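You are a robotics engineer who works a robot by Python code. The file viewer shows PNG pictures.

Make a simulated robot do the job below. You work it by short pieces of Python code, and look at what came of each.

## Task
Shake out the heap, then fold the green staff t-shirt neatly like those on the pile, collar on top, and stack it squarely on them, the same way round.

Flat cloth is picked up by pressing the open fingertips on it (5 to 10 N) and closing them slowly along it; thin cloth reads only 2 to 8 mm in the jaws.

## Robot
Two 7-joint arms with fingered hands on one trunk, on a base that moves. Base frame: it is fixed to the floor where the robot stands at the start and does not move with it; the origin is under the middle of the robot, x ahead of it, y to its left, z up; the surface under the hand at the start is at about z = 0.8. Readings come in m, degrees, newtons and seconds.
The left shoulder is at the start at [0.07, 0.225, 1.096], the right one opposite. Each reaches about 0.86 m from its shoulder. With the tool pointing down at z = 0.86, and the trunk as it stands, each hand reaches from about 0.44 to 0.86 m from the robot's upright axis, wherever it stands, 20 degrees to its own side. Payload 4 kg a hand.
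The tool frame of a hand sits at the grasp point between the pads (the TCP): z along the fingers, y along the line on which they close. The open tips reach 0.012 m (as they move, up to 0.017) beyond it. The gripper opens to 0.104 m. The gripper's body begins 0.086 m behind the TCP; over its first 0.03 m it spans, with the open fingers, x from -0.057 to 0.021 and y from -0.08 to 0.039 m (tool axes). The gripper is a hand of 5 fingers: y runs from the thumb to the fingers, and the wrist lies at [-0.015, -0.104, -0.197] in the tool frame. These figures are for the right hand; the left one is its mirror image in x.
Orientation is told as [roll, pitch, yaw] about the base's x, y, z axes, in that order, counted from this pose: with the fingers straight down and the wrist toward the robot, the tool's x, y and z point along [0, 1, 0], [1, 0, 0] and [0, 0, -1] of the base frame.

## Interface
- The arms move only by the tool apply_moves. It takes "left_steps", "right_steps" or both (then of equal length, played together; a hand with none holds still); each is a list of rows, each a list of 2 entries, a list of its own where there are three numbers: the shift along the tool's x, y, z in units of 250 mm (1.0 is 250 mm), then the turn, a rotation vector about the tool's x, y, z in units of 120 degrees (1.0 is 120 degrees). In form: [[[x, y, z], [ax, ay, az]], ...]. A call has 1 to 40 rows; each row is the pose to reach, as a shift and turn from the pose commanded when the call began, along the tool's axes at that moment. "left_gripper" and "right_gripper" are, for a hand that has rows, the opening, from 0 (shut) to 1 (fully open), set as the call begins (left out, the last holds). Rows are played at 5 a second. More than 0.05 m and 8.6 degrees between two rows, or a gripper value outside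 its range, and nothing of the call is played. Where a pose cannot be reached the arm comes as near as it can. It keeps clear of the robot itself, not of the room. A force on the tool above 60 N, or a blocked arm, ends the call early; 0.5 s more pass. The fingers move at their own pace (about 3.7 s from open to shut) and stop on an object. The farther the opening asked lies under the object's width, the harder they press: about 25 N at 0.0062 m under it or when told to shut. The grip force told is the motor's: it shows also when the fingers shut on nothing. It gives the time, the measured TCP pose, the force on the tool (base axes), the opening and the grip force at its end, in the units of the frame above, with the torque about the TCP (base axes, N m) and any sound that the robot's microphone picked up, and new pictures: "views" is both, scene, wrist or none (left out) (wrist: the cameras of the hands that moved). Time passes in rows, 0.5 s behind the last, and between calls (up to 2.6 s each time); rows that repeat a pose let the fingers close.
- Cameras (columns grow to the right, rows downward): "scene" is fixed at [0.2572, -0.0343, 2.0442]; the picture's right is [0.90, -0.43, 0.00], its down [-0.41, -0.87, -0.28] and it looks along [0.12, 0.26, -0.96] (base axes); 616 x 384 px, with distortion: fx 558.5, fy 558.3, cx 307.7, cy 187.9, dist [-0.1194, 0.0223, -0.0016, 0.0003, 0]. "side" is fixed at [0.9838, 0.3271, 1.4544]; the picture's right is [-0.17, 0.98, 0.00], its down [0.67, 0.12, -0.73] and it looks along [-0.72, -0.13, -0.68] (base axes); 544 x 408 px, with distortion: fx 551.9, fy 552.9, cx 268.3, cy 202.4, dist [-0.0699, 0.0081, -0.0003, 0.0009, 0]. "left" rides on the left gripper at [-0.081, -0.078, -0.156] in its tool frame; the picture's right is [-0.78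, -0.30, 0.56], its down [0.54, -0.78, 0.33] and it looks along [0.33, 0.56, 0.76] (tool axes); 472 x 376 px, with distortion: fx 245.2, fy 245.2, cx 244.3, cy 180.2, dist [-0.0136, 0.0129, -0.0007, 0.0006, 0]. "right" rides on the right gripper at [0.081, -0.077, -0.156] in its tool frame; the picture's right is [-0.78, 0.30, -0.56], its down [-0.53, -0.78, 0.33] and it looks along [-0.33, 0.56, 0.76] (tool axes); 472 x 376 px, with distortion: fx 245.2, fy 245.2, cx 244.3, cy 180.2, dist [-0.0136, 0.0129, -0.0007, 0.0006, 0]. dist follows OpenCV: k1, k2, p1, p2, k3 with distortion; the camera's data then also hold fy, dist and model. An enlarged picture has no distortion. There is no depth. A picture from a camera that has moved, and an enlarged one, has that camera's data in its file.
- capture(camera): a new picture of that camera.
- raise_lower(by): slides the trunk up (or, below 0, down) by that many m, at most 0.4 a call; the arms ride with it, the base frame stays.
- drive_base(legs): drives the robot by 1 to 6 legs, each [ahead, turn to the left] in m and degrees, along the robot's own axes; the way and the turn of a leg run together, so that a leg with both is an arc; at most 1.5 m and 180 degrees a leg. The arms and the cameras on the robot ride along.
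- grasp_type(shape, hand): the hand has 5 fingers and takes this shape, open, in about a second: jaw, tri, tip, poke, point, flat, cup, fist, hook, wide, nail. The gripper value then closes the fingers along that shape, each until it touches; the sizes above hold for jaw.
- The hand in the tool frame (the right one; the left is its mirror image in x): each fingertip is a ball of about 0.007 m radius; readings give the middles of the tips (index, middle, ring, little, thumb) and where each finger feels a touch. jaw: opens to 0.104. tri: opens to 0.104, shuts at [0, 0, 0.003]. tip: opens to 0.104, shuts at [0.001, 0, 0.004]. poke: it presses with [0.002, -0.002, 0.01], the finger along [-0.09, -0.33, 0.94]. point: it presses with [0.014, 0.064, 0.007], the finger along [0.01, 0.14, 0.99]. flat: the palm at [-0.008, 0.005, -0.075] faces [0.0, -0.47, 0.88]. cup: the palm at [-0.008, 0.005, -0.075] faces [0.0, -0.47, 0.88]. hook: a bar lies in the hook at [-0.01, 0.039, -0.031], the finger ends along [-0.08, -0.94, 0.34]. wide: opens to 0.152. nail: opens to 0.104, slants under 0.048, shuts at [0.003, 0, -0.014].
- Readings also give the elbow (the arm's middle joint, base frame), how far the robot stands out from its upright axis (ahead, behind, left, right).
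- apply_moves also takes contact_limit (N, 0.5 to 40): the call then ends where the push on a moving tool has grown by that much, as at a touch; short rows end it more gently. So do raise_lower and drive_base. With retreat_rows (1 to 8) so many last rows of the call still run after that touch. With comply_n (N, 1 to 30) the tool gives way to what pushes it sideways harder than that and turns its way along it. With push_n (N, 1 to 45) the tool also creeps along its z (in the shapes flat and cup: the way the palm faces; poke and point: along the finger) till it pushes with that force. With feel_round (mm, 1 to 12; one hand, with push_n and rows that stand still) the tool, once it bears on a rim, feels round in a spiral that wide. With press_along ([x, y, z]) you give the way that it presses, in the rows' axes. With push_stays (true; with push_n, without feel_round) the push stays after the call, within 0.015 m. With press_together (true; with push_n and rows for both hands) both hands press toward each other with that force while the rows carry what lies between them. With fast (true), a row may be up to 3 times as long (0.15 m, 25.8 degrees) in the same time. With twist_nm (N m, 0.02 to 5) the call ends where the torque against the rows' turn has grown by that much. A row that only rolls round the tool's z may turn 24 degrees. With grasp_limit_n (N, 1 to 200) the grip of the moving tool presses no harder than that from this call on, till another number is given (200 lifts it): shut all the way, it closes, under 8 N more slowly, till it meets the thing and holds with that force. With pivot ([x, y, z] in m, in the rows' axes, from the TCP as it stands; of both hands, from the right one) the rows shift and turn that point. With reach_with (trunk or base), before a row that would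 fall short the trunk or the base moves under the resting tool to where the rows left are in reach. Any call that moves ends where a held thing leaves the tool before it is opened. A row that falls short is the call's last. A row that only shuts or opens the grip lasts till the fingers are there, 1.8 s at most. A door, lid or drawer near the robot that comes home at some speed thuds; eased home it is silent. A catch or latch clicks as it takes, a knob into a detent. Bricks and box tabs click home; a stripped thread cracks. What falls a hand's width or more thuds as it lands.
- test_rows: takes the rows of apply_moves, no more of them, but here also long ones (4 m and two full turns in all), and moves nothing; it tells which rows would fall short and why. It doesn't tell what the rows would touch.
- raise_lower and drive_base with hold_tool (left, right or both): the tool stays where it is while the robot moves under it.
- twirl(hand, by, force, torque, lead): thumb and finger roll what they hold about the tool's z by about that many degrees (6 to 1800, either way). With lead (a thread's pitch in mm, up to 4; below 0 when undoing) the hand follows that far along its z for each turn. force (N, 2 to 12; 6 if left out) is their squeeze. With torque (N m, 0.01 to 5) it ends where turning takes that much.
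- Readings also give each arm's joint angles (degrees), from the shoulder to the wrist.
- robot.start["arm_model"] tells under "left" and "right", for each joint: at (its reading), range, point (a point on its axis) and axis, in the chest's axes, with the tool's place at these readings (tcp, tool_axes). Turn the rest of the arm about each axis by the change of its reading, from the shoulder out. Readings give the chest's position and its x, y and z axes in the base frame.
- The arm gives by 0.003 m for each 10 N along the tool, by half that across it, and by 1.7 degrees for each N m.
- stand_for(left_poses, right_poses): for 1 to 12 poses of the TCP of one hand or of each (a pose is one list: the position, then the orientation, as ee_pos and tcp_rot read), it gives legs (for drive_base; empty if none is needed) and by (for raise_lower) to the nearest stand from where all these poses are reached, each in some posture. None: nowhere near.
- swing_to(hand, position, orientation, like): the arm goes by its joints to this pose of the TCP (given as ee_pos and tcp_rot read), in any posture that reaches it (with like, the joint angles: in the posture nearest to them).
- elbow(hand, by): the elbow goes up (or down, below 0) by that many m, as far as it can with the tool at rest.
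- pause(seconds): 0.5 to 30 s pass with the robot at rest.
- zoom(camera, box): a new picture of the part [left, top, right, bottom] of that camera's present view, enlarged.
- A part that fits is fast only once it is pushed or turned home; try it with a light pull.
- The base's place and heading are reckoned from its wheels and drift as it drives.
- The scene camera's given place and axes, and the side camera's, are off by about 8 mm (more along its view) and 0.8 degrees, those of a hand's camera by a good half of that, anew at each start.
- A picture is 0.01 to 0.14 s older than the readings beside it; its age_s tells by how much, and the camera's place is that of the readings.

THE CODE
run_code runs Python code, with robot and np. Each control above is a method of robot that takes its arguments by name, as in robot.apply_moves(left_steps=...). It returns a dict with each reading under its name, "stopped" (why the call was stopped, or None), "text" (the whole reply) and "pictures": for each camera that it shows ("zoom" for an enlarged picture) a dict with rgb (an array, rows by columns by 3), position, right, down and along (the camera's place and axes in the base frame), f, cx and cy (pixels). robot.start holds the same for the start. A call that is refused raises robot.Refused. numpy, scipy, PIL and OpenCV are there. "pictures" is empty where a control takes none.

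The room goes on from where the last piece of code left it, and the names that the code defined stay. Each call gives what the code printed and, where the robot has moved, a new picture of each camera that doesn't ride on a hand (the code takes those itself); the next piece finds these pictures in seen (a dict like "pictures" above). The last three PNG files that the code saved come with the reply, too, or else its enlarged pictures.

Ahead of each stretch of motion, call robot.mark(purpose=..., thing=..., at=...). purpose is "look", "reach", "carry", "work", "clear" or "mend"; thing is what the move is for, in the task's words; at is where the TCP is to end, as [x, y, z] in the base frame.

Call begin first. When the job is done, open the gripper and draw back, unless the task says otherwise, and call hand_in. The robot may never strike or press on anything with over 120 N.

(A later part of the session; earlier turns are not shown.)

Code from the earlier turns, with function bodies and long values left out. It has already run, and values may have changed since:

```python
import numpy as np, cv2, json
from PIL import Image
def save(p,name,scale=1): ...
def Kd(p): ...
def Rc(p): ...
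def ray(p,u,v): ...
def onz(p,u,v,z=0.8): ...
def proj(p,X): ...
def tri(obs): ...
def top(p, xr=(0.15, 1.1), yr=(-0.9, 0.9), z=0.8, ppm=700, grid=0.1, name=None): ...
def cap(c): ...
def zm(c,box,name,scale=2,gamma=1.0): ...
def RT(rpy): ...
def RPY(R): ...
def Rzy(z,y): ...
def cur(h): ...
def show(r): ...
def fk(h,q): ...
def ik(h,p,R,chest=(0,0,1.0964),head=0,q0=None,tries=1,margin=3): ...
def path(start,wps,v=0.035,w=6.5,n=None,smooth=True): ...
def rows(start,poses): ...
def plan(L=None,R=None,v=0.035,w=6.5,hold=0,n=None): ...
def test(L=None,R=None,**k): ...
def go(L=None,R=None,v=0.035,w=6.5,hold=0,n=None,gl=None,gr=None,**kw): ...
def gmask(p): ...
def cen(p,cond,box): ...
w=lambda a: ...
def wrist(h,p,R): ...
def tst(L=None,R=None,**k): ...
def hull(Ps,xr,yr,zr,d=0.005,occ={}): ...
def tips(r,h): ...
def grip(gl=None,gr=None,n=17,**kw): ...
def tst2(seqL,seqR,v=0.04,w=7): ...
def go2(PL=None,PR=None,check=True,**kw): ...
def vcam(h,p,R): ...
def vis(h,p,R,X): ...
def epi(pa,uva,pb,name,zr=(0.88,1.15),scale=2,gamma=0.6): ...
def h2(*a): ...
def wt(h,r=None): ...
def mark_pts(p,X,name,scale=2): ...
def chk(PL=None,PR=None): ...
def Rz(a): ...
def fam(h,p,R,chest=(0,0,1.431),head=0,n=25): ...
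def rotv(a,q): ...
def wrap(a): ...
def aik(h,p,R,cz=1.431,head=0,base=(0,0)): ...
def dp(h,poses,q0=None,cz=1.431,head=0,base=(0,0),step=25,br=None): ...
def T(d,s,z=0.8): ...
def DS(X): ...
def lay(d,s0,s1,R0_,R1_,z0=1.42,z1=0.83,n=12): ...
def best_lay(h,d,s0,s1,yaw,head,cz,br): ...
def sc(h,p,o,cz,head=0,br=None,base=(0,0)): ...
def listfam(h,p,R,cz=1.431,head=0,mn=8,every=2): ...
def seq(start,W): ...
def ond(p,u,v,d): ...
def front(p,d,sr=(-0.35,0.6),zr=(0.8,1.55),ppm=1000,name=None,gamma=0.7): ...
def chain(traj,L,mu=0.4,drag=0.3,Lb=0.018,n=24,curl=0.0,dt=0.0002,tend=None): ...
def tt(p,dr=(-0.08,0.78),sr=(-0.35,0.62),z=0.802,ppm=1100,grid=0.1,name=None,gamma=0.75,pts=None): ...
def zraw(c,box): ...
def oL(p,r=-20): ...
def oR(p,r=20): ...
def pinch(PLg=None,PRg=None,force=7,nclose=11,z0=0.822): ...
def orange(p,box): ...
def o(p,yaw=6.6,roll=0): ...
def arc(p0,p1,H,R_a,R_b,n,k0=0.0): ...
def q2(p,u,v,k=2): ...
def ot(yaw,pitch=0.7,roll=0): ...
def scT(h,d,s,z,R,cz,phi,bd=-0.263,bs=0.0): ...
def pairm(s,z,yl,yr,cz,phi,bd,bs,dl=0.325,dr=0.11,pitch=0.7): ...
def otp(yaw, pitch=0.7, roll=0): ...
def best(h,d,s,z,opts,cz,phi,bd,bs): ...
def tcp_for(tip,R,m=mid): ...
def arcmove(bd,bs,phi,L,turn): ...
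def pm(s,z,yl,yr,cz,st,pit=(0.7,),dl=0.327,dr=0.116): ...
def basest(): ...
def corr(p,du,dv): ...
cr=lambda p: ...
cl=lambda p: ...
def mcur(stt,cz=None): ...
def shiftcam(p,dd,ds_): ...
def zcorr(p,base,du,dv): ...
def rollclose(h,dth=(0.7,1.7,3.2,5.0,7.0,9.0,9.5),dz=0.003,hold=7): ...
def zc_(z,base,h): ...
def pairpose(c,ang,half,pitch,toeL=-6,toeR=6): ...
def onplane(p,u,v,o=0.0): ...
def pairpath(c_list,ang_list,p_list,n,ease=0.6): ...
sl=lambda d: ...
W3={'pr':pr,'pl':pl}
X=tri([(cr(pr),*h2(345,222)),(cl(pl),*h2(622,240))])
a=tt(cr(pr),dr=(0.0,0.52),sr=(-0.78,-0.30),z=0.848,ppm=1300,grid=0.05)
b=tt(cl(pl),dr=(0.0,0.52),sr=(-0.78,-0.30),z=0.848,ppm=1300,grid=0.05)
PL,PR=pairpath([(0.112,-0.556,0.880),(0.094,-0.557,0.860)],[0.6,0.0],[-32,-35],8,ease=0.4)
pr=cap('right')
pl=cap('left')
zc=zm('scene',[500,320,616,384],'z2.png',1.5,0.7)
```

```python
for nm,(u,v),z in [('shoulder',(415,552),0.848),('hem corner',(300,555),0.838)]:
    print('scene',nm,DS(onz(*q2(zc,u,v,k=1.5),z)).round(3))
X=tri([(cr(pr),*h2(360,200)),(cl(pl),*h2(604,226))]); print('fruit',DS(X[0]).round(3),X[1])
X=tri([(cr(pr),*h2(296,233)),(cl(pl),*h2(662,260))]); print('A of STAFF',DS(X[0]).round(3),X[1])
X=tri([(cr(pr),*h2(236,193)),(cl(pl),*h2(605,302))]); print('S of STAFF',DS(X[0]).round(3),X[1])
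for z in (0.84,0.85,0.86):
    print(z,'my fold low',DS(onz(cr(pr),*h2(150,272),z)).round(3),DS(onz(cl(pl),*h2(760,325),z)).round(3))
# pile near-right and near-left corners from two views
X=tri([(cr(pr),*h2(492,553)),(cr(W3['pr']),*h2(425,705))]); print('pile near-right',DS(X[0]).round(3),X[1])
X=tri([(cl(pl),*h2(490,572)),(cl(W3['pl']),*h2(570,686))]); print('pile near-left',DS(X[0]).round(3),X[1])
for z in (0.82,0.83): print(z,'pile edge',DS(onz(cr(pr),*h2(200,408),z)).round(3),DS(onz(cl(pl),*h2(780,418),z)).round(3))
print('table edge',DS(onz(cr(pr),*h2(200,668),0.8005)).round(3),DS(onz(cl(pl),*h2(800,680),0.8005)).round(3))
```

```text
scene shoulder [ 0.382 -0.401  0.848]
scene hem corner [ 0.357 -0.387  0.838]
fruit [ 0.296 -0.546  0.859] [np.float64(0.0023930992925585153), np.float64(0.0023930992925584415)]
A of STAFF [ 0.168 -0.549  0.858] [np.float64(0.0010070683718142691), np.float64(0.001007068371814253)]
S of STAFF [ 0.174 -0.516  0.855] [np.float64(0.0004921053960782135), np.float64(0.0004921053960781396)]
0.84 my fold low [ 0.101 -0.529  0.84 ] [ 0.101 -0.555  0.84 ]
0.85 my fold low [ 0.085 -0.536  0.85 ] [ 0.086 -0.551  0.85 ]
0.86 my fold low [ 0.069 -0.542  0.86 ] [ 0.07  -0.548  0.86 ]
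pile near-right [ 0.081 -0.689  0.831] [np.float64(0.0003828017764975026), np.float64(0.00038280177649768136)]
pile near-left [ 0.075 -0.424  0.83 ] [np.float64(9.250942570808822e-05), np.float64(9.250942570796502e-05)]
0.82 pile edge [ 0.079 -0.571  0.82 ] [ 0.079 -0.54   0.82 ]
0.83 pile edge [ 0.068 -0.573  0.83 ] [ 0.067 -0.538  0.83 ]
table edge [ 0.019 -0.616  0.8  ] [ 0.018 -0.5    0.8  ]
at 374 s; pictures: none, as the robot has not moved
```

```python
robot.mark(purpose='clear',thing='folded green t-shirt on the pile',at=T(0.10,-0.45,1.06).tolist())
cL=cur('left');cR=cur('right')
def mv(c,dd,z,p,ds_=0.0,yaw=None):
    q=DS(c[0]); return (T(q[0]+dd,q[1]+ds_,z),ot(yaw,p))
PL=path(cL,[mv(cL,-0.008,0.870,-35,0,-6)],n=7); PR=path(cR,[mv(cR,-0.008,0.870,-35,0,6)],n=7)
PL+=path(PL[-1],[mv(cL,-0.035,0.882,-32,0,-6),mv(cL,-0.04,0.93,-22,0.005,-6),mv(cL,0.0,1.06,-4,0.02,-6)],n=12)
PR+=path(PR[-1],[mv(cR,-0.035,0.882,-32,0,6),mv(cR,-0.04,0.93,-22,-0.005,6),mv(cR,0.0,1.06,-4,-0.02,6)],n=12)
r=go2(PL,PR,gl=0.6,gr=0.6)
pr=cap('right'); save(pr,'r.png',2); pl=cap('left'); save(pl,'l.png',2)
a=tt(cr(pr),dr=(0.0,0.52),sr=(-0.78,-0.30),z=0.85,ppm=1300,grid=0.05); b=tt(cl(pl),dr=(0.0,0.52),sr=(-0.78,-0.30),z=0.85,ppm=1300,grid=0.05)
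Image.fromarray(np.hstack([b,a])).save('a.png')
```

```text
t 378.4 stopped: None
  left [0.4062, -0.3891, 1.0575] [0.1, -3.6, 0.5] F [0.4, -1.2, 1.6] open 0.0616 grip 0.1 q [5.5, 20.8, -34.9, 124.9, -2.4, -82.9, 35.4]
  right [0.434, -0.6359, 1.0584] [-0.1, -3.7, 12.5] F [-0.9, 1.9, -1.0] open 0.0623 grip 0.0 q [51.3, 50.3, -87.9, 126.6, 12.9, -72.9, 80.8]
  base [-0.0215, -0.5366, 6.2] chest [-0.0183, -0.5419, 1.4404]
at 378 s; pictures: scene, side, r.png, l.png, a.png
```

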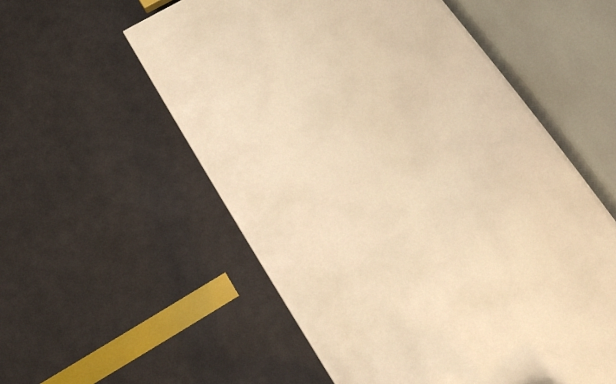

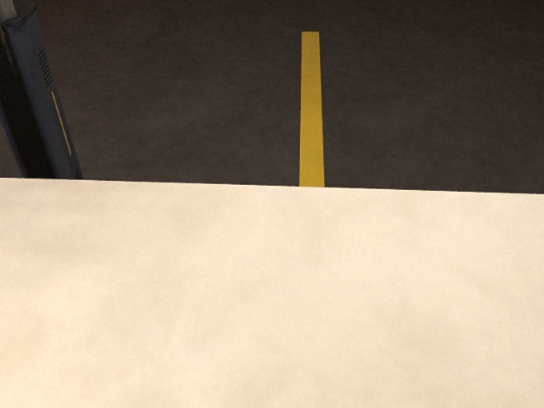

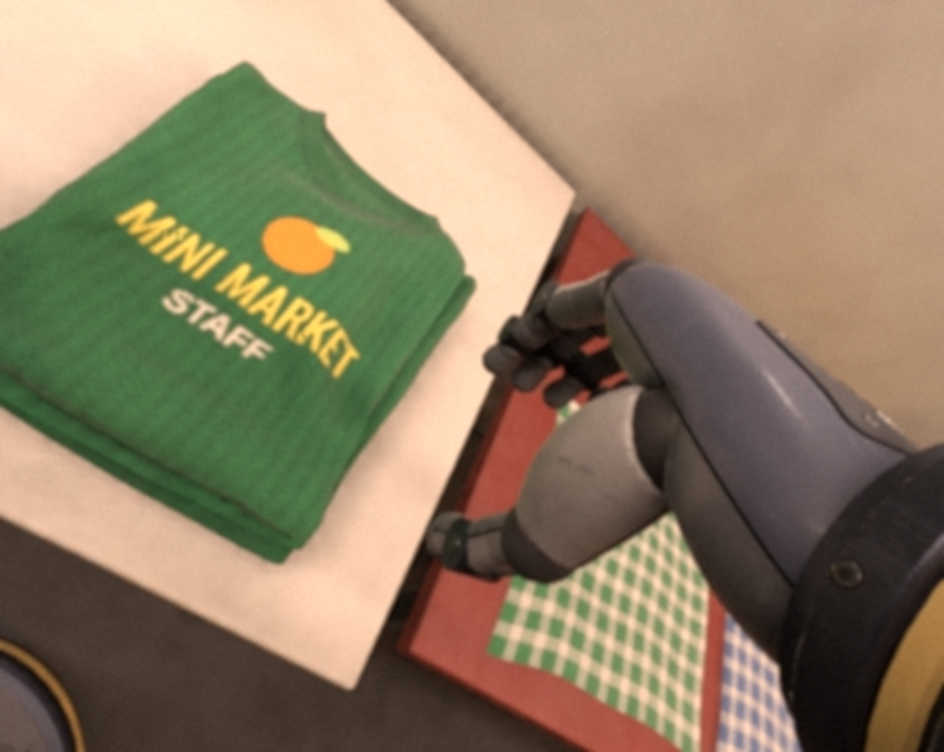

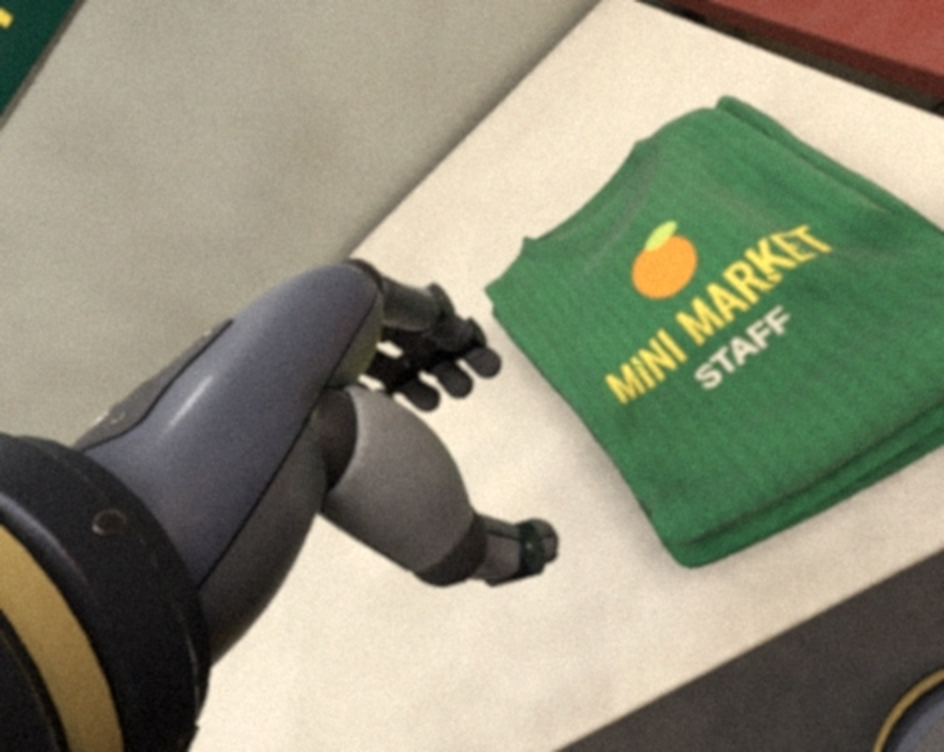

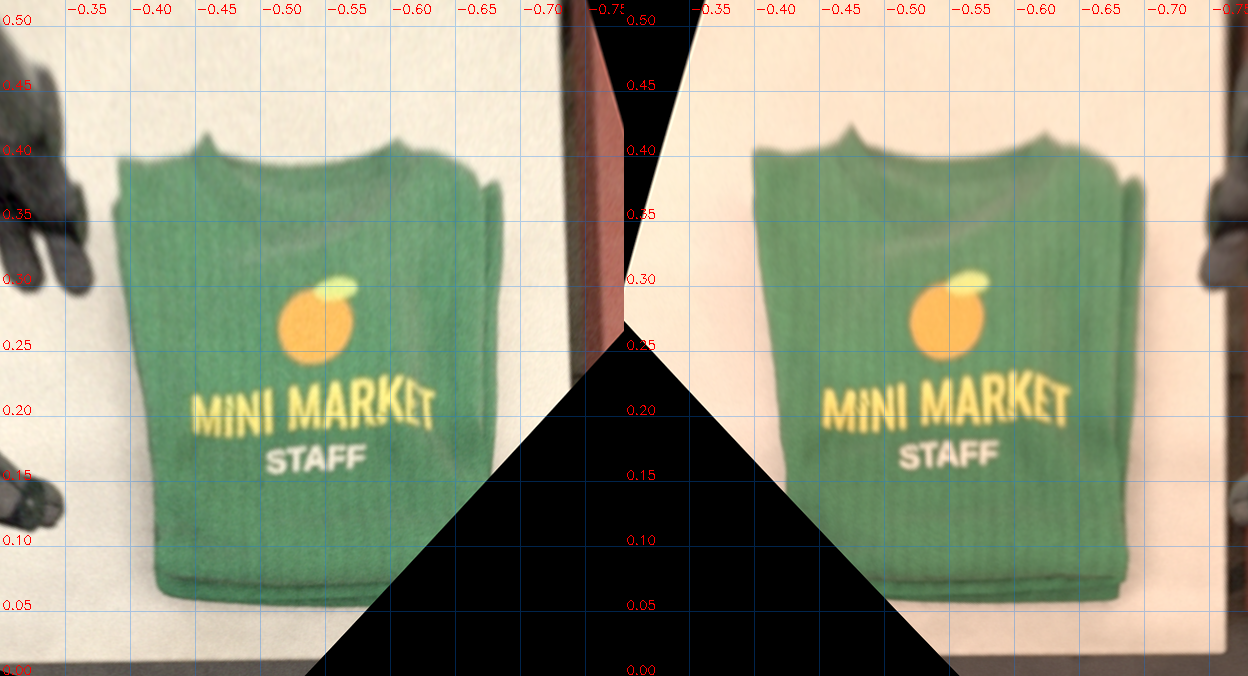

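```python
zr=zm('right',[0,20,250,290],'z5.png',2.6,0.6)
zl=zm('left',[232,35,472,295],'z6.png',2.6,0.6)
for nm,a_,b_ in [('left shoulder',(245,63),(486,290)),('left neck tip',(323,113),(526,238)),('right neck tip',(437,217),(640,142)),('right hem corner',(474,280),(726,97)),('fruit',(298,244),(664,267)),('M',(136,220),(626,388)),('T',(347,352),(818,237)),('S',(178,302),(710,375))]:
    X=tri([(cr(pr),*h2(*a_)),(cl(pl),*h2(*b_))]); print(nm,DS(X[0]).round(3),np.round(X[1],4))
def outline(p,z):
    im=tt(p,dr=(0.0,0.52),sr=(-0.78,-0.30),z=z,ppm=1300,grid=0,gamma=0.75); return im
im=np.hstack([outline(cl(pl),0.845),outline(cr(pr),0.845)]).copy()
pile=np.array([(0.075,-0.424),(0.157,-0.416),(0.385,-0.402),(0.402,-0.45),(0.418,-0.463),(0.405,-0.54),(0.428,-0.617),(0.41,-0.64),(0.395,-0.68),(0.171,-0.690),(0.081,-0.689),(0.069,-0.55)])
for k in (0,624):
    cv2.polylines(im,[np.array([[k+(-0.30-s)*1300,(0.52-d)*1300] for d,s in pile]).astype(np.int32)],True,(255,0,255),1)
Image.fromarray(im).save('a.png')
```

```text
left shoulder [ 0.436 -0.381  0.815] [0.003 0.003]
left neck tip [ 0.485 -0.454  0.793] [0.0032 0.0032]
right neck tip [ 0.484 -0.627  0.789] [0.0042 0.0042]
right hem corner [ 0.422 -0.705  0.809] [0.0023 0.0023]
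fruit [ 0.282 -0.545  0.835] [0.0023 0.0023]
M [ 0.205 -0.456  0.837] [0.0019 0.0019]
T [ 0.206 -0.632  0.857] [0.0057 0.0057]
S [ 0.176 -0.515  0.828] [0.0017 0.0017]
at 378 s; pictures: z5.png, z6.png, a.png
```

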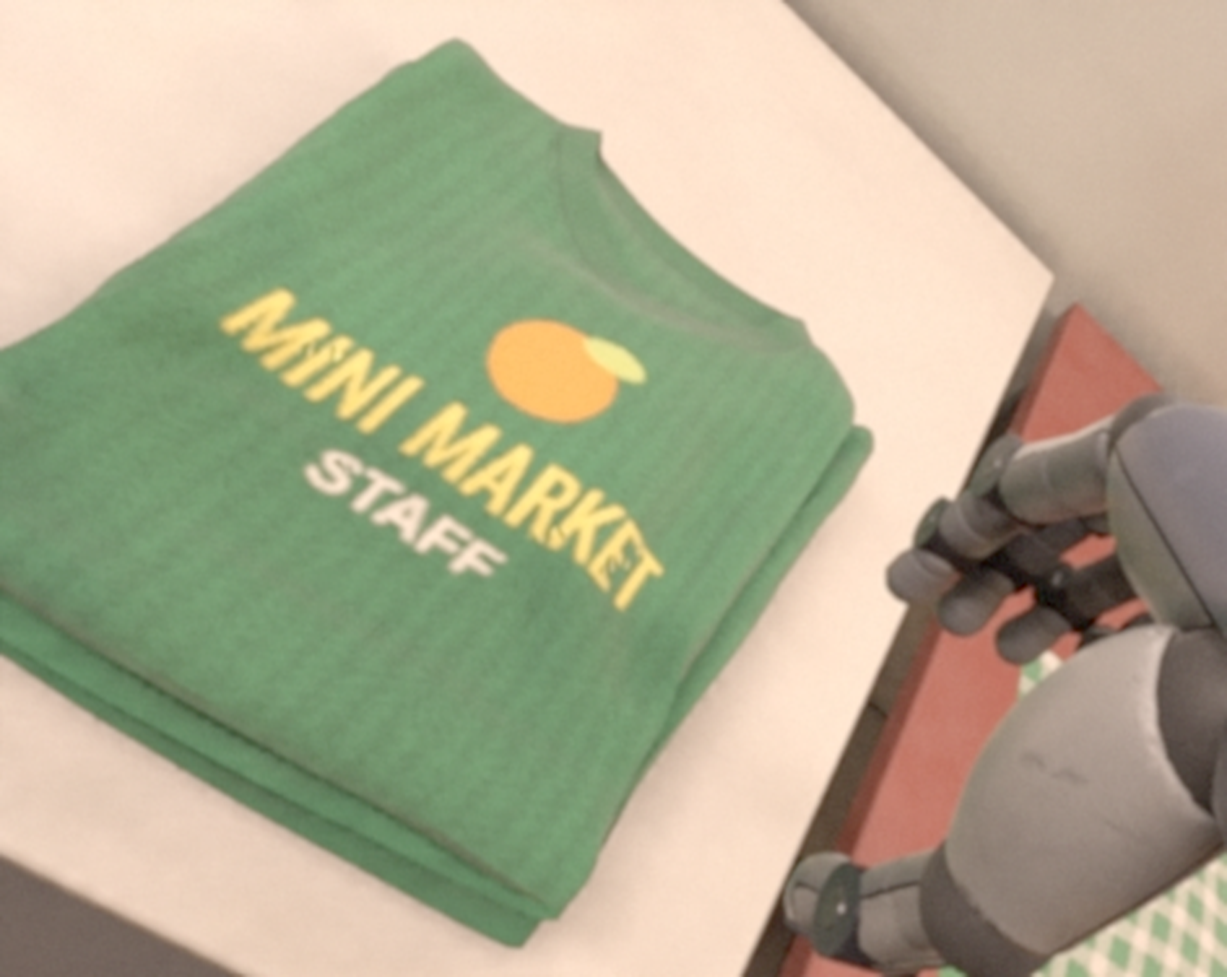

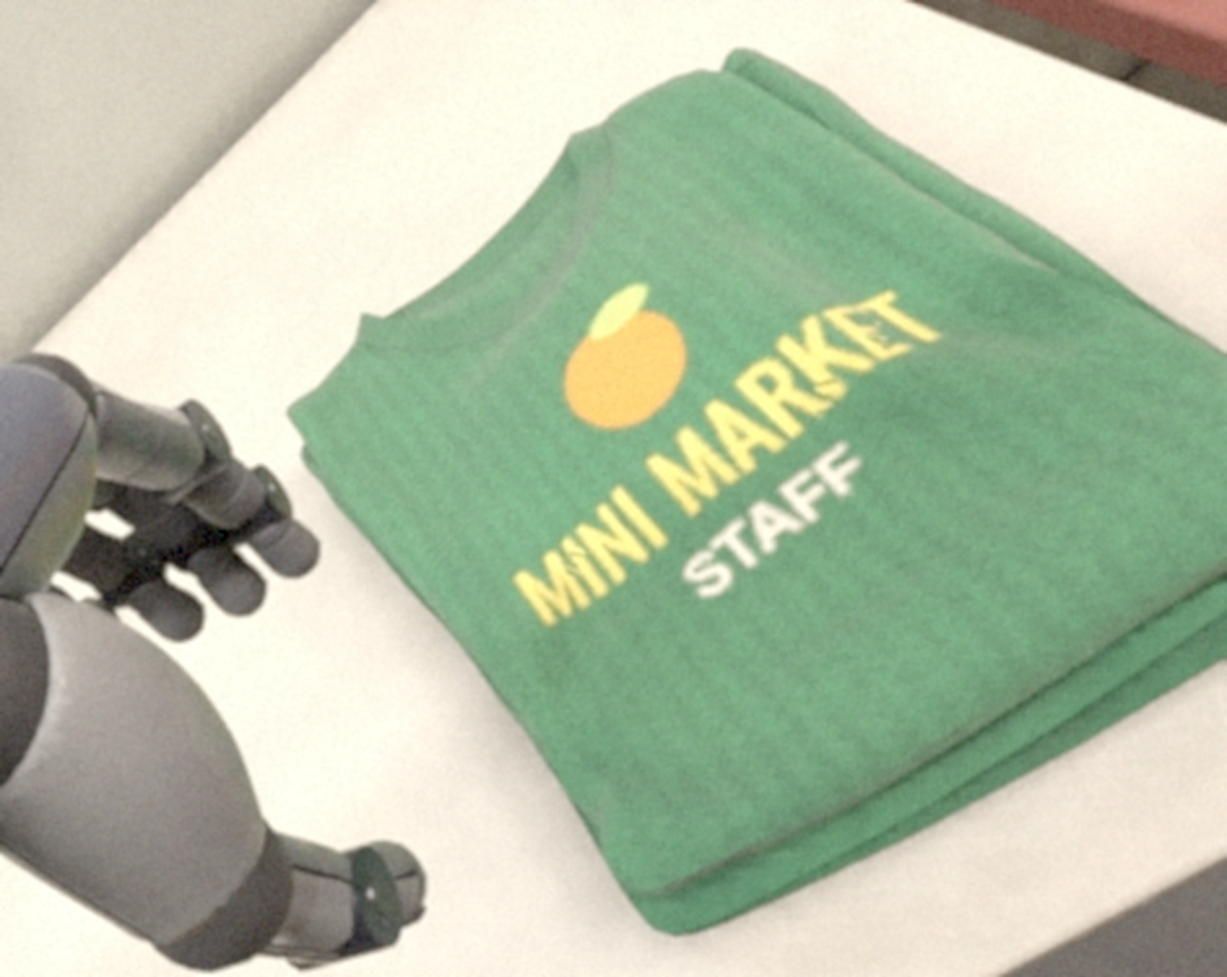

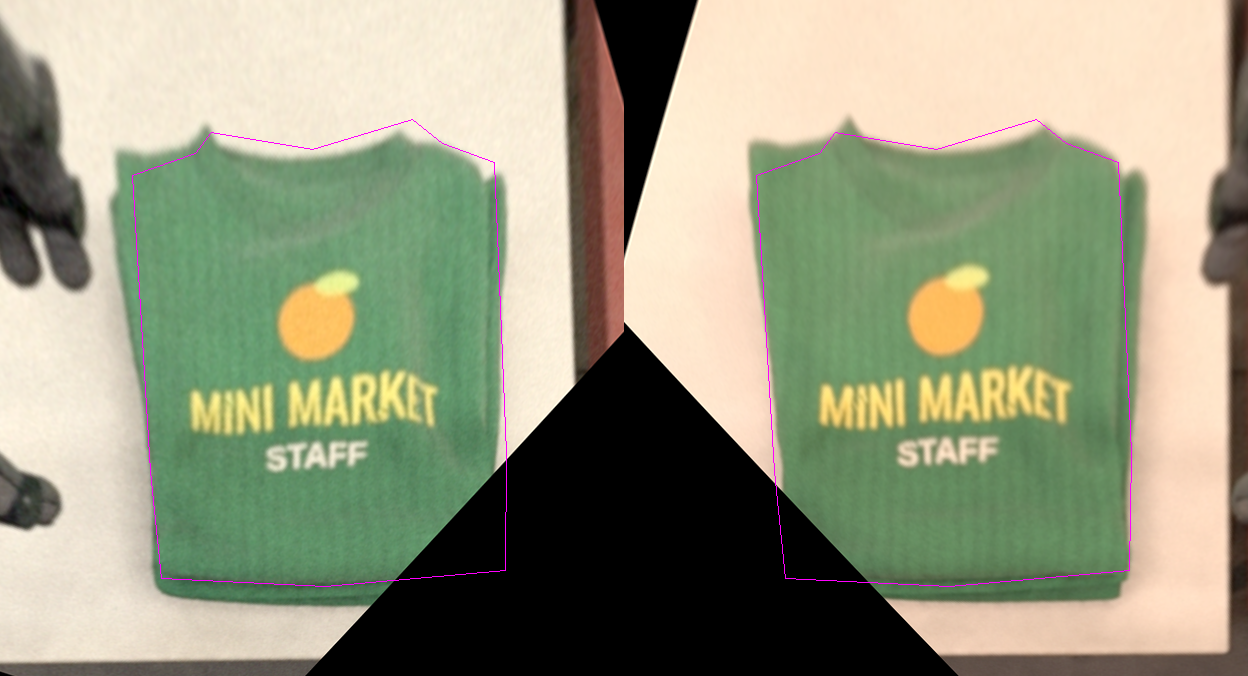

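```python
from PIL import Image
for c in ['scene','side','left']:
    r=robot.capture(camera=c)
    p=r['pictures'][c]
    im=Image.fromarray(np.asarray(p['rgb']).astype('uint8'))
    im=im.resize((im.width*2,im.height*2),Image.LANCZOS)
    im.save(f'final_{c}.png')
print(r['text'][:1500])
```

```text
taken
at 378 s; pictures: final_scene.png, final_side.png, final_left.png
```

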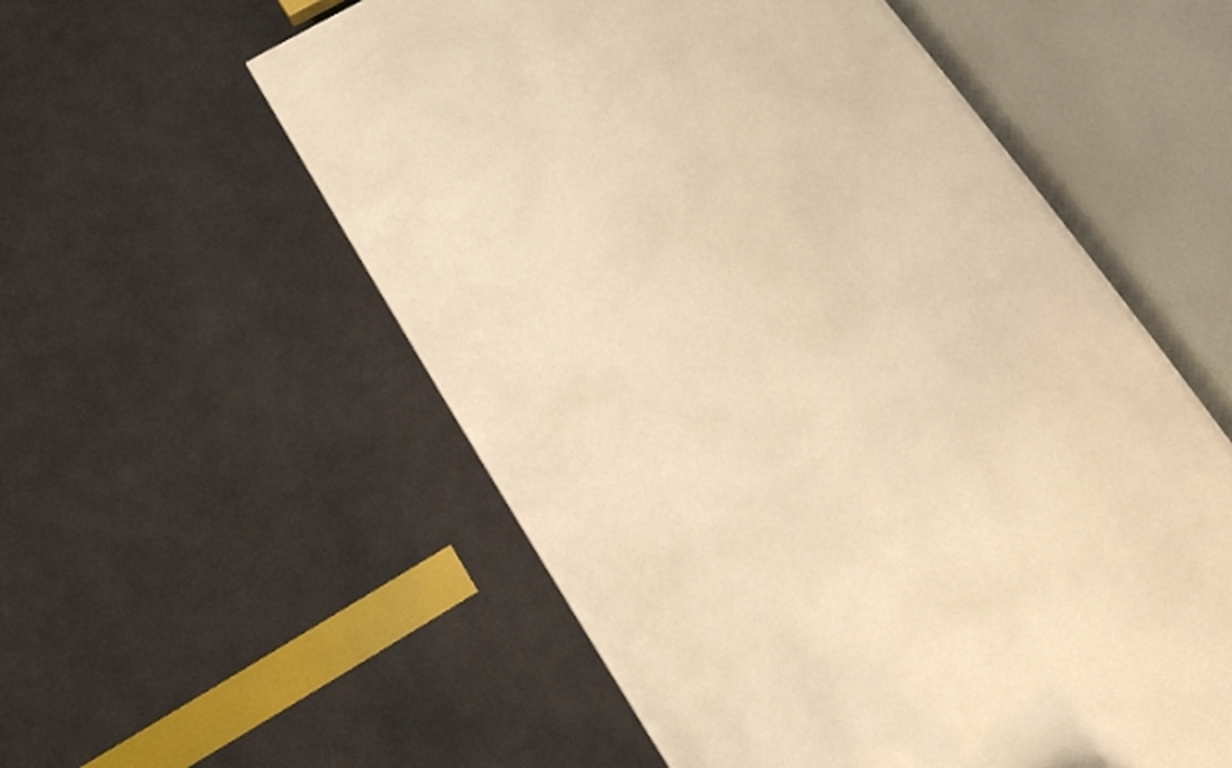

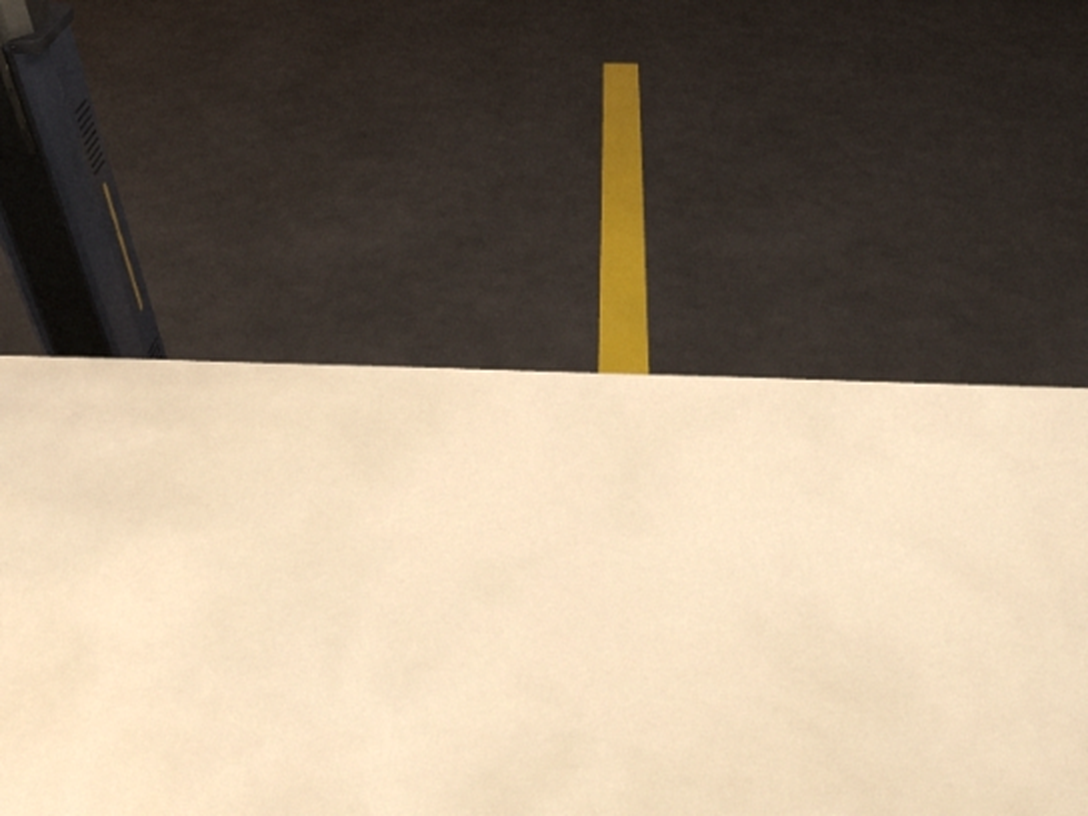

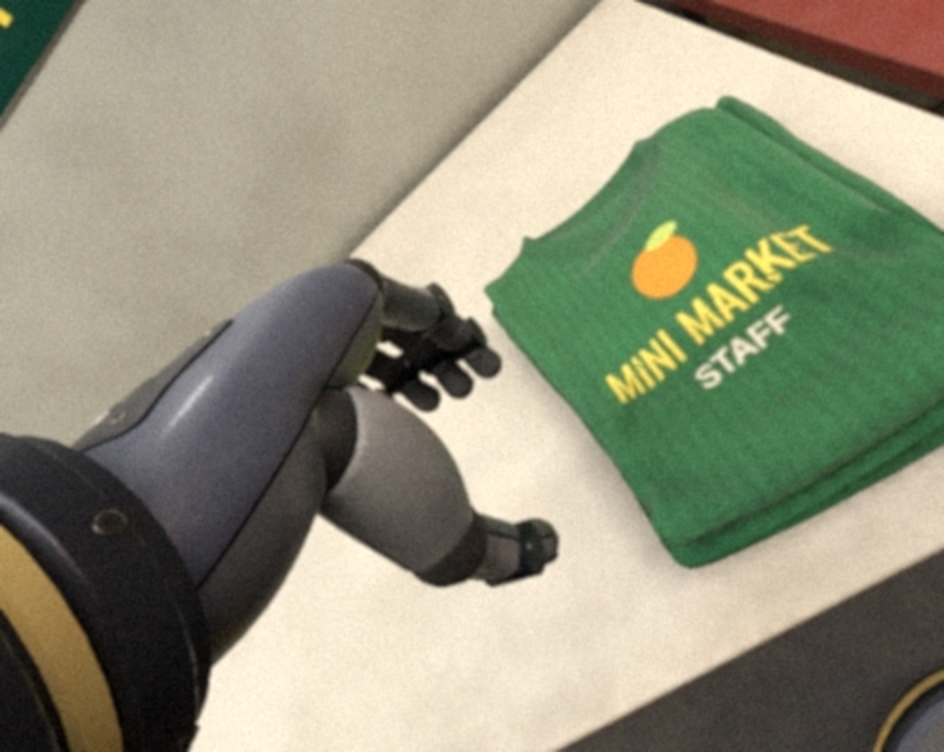

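Request:
hand_in()

```text
Handed in.
```

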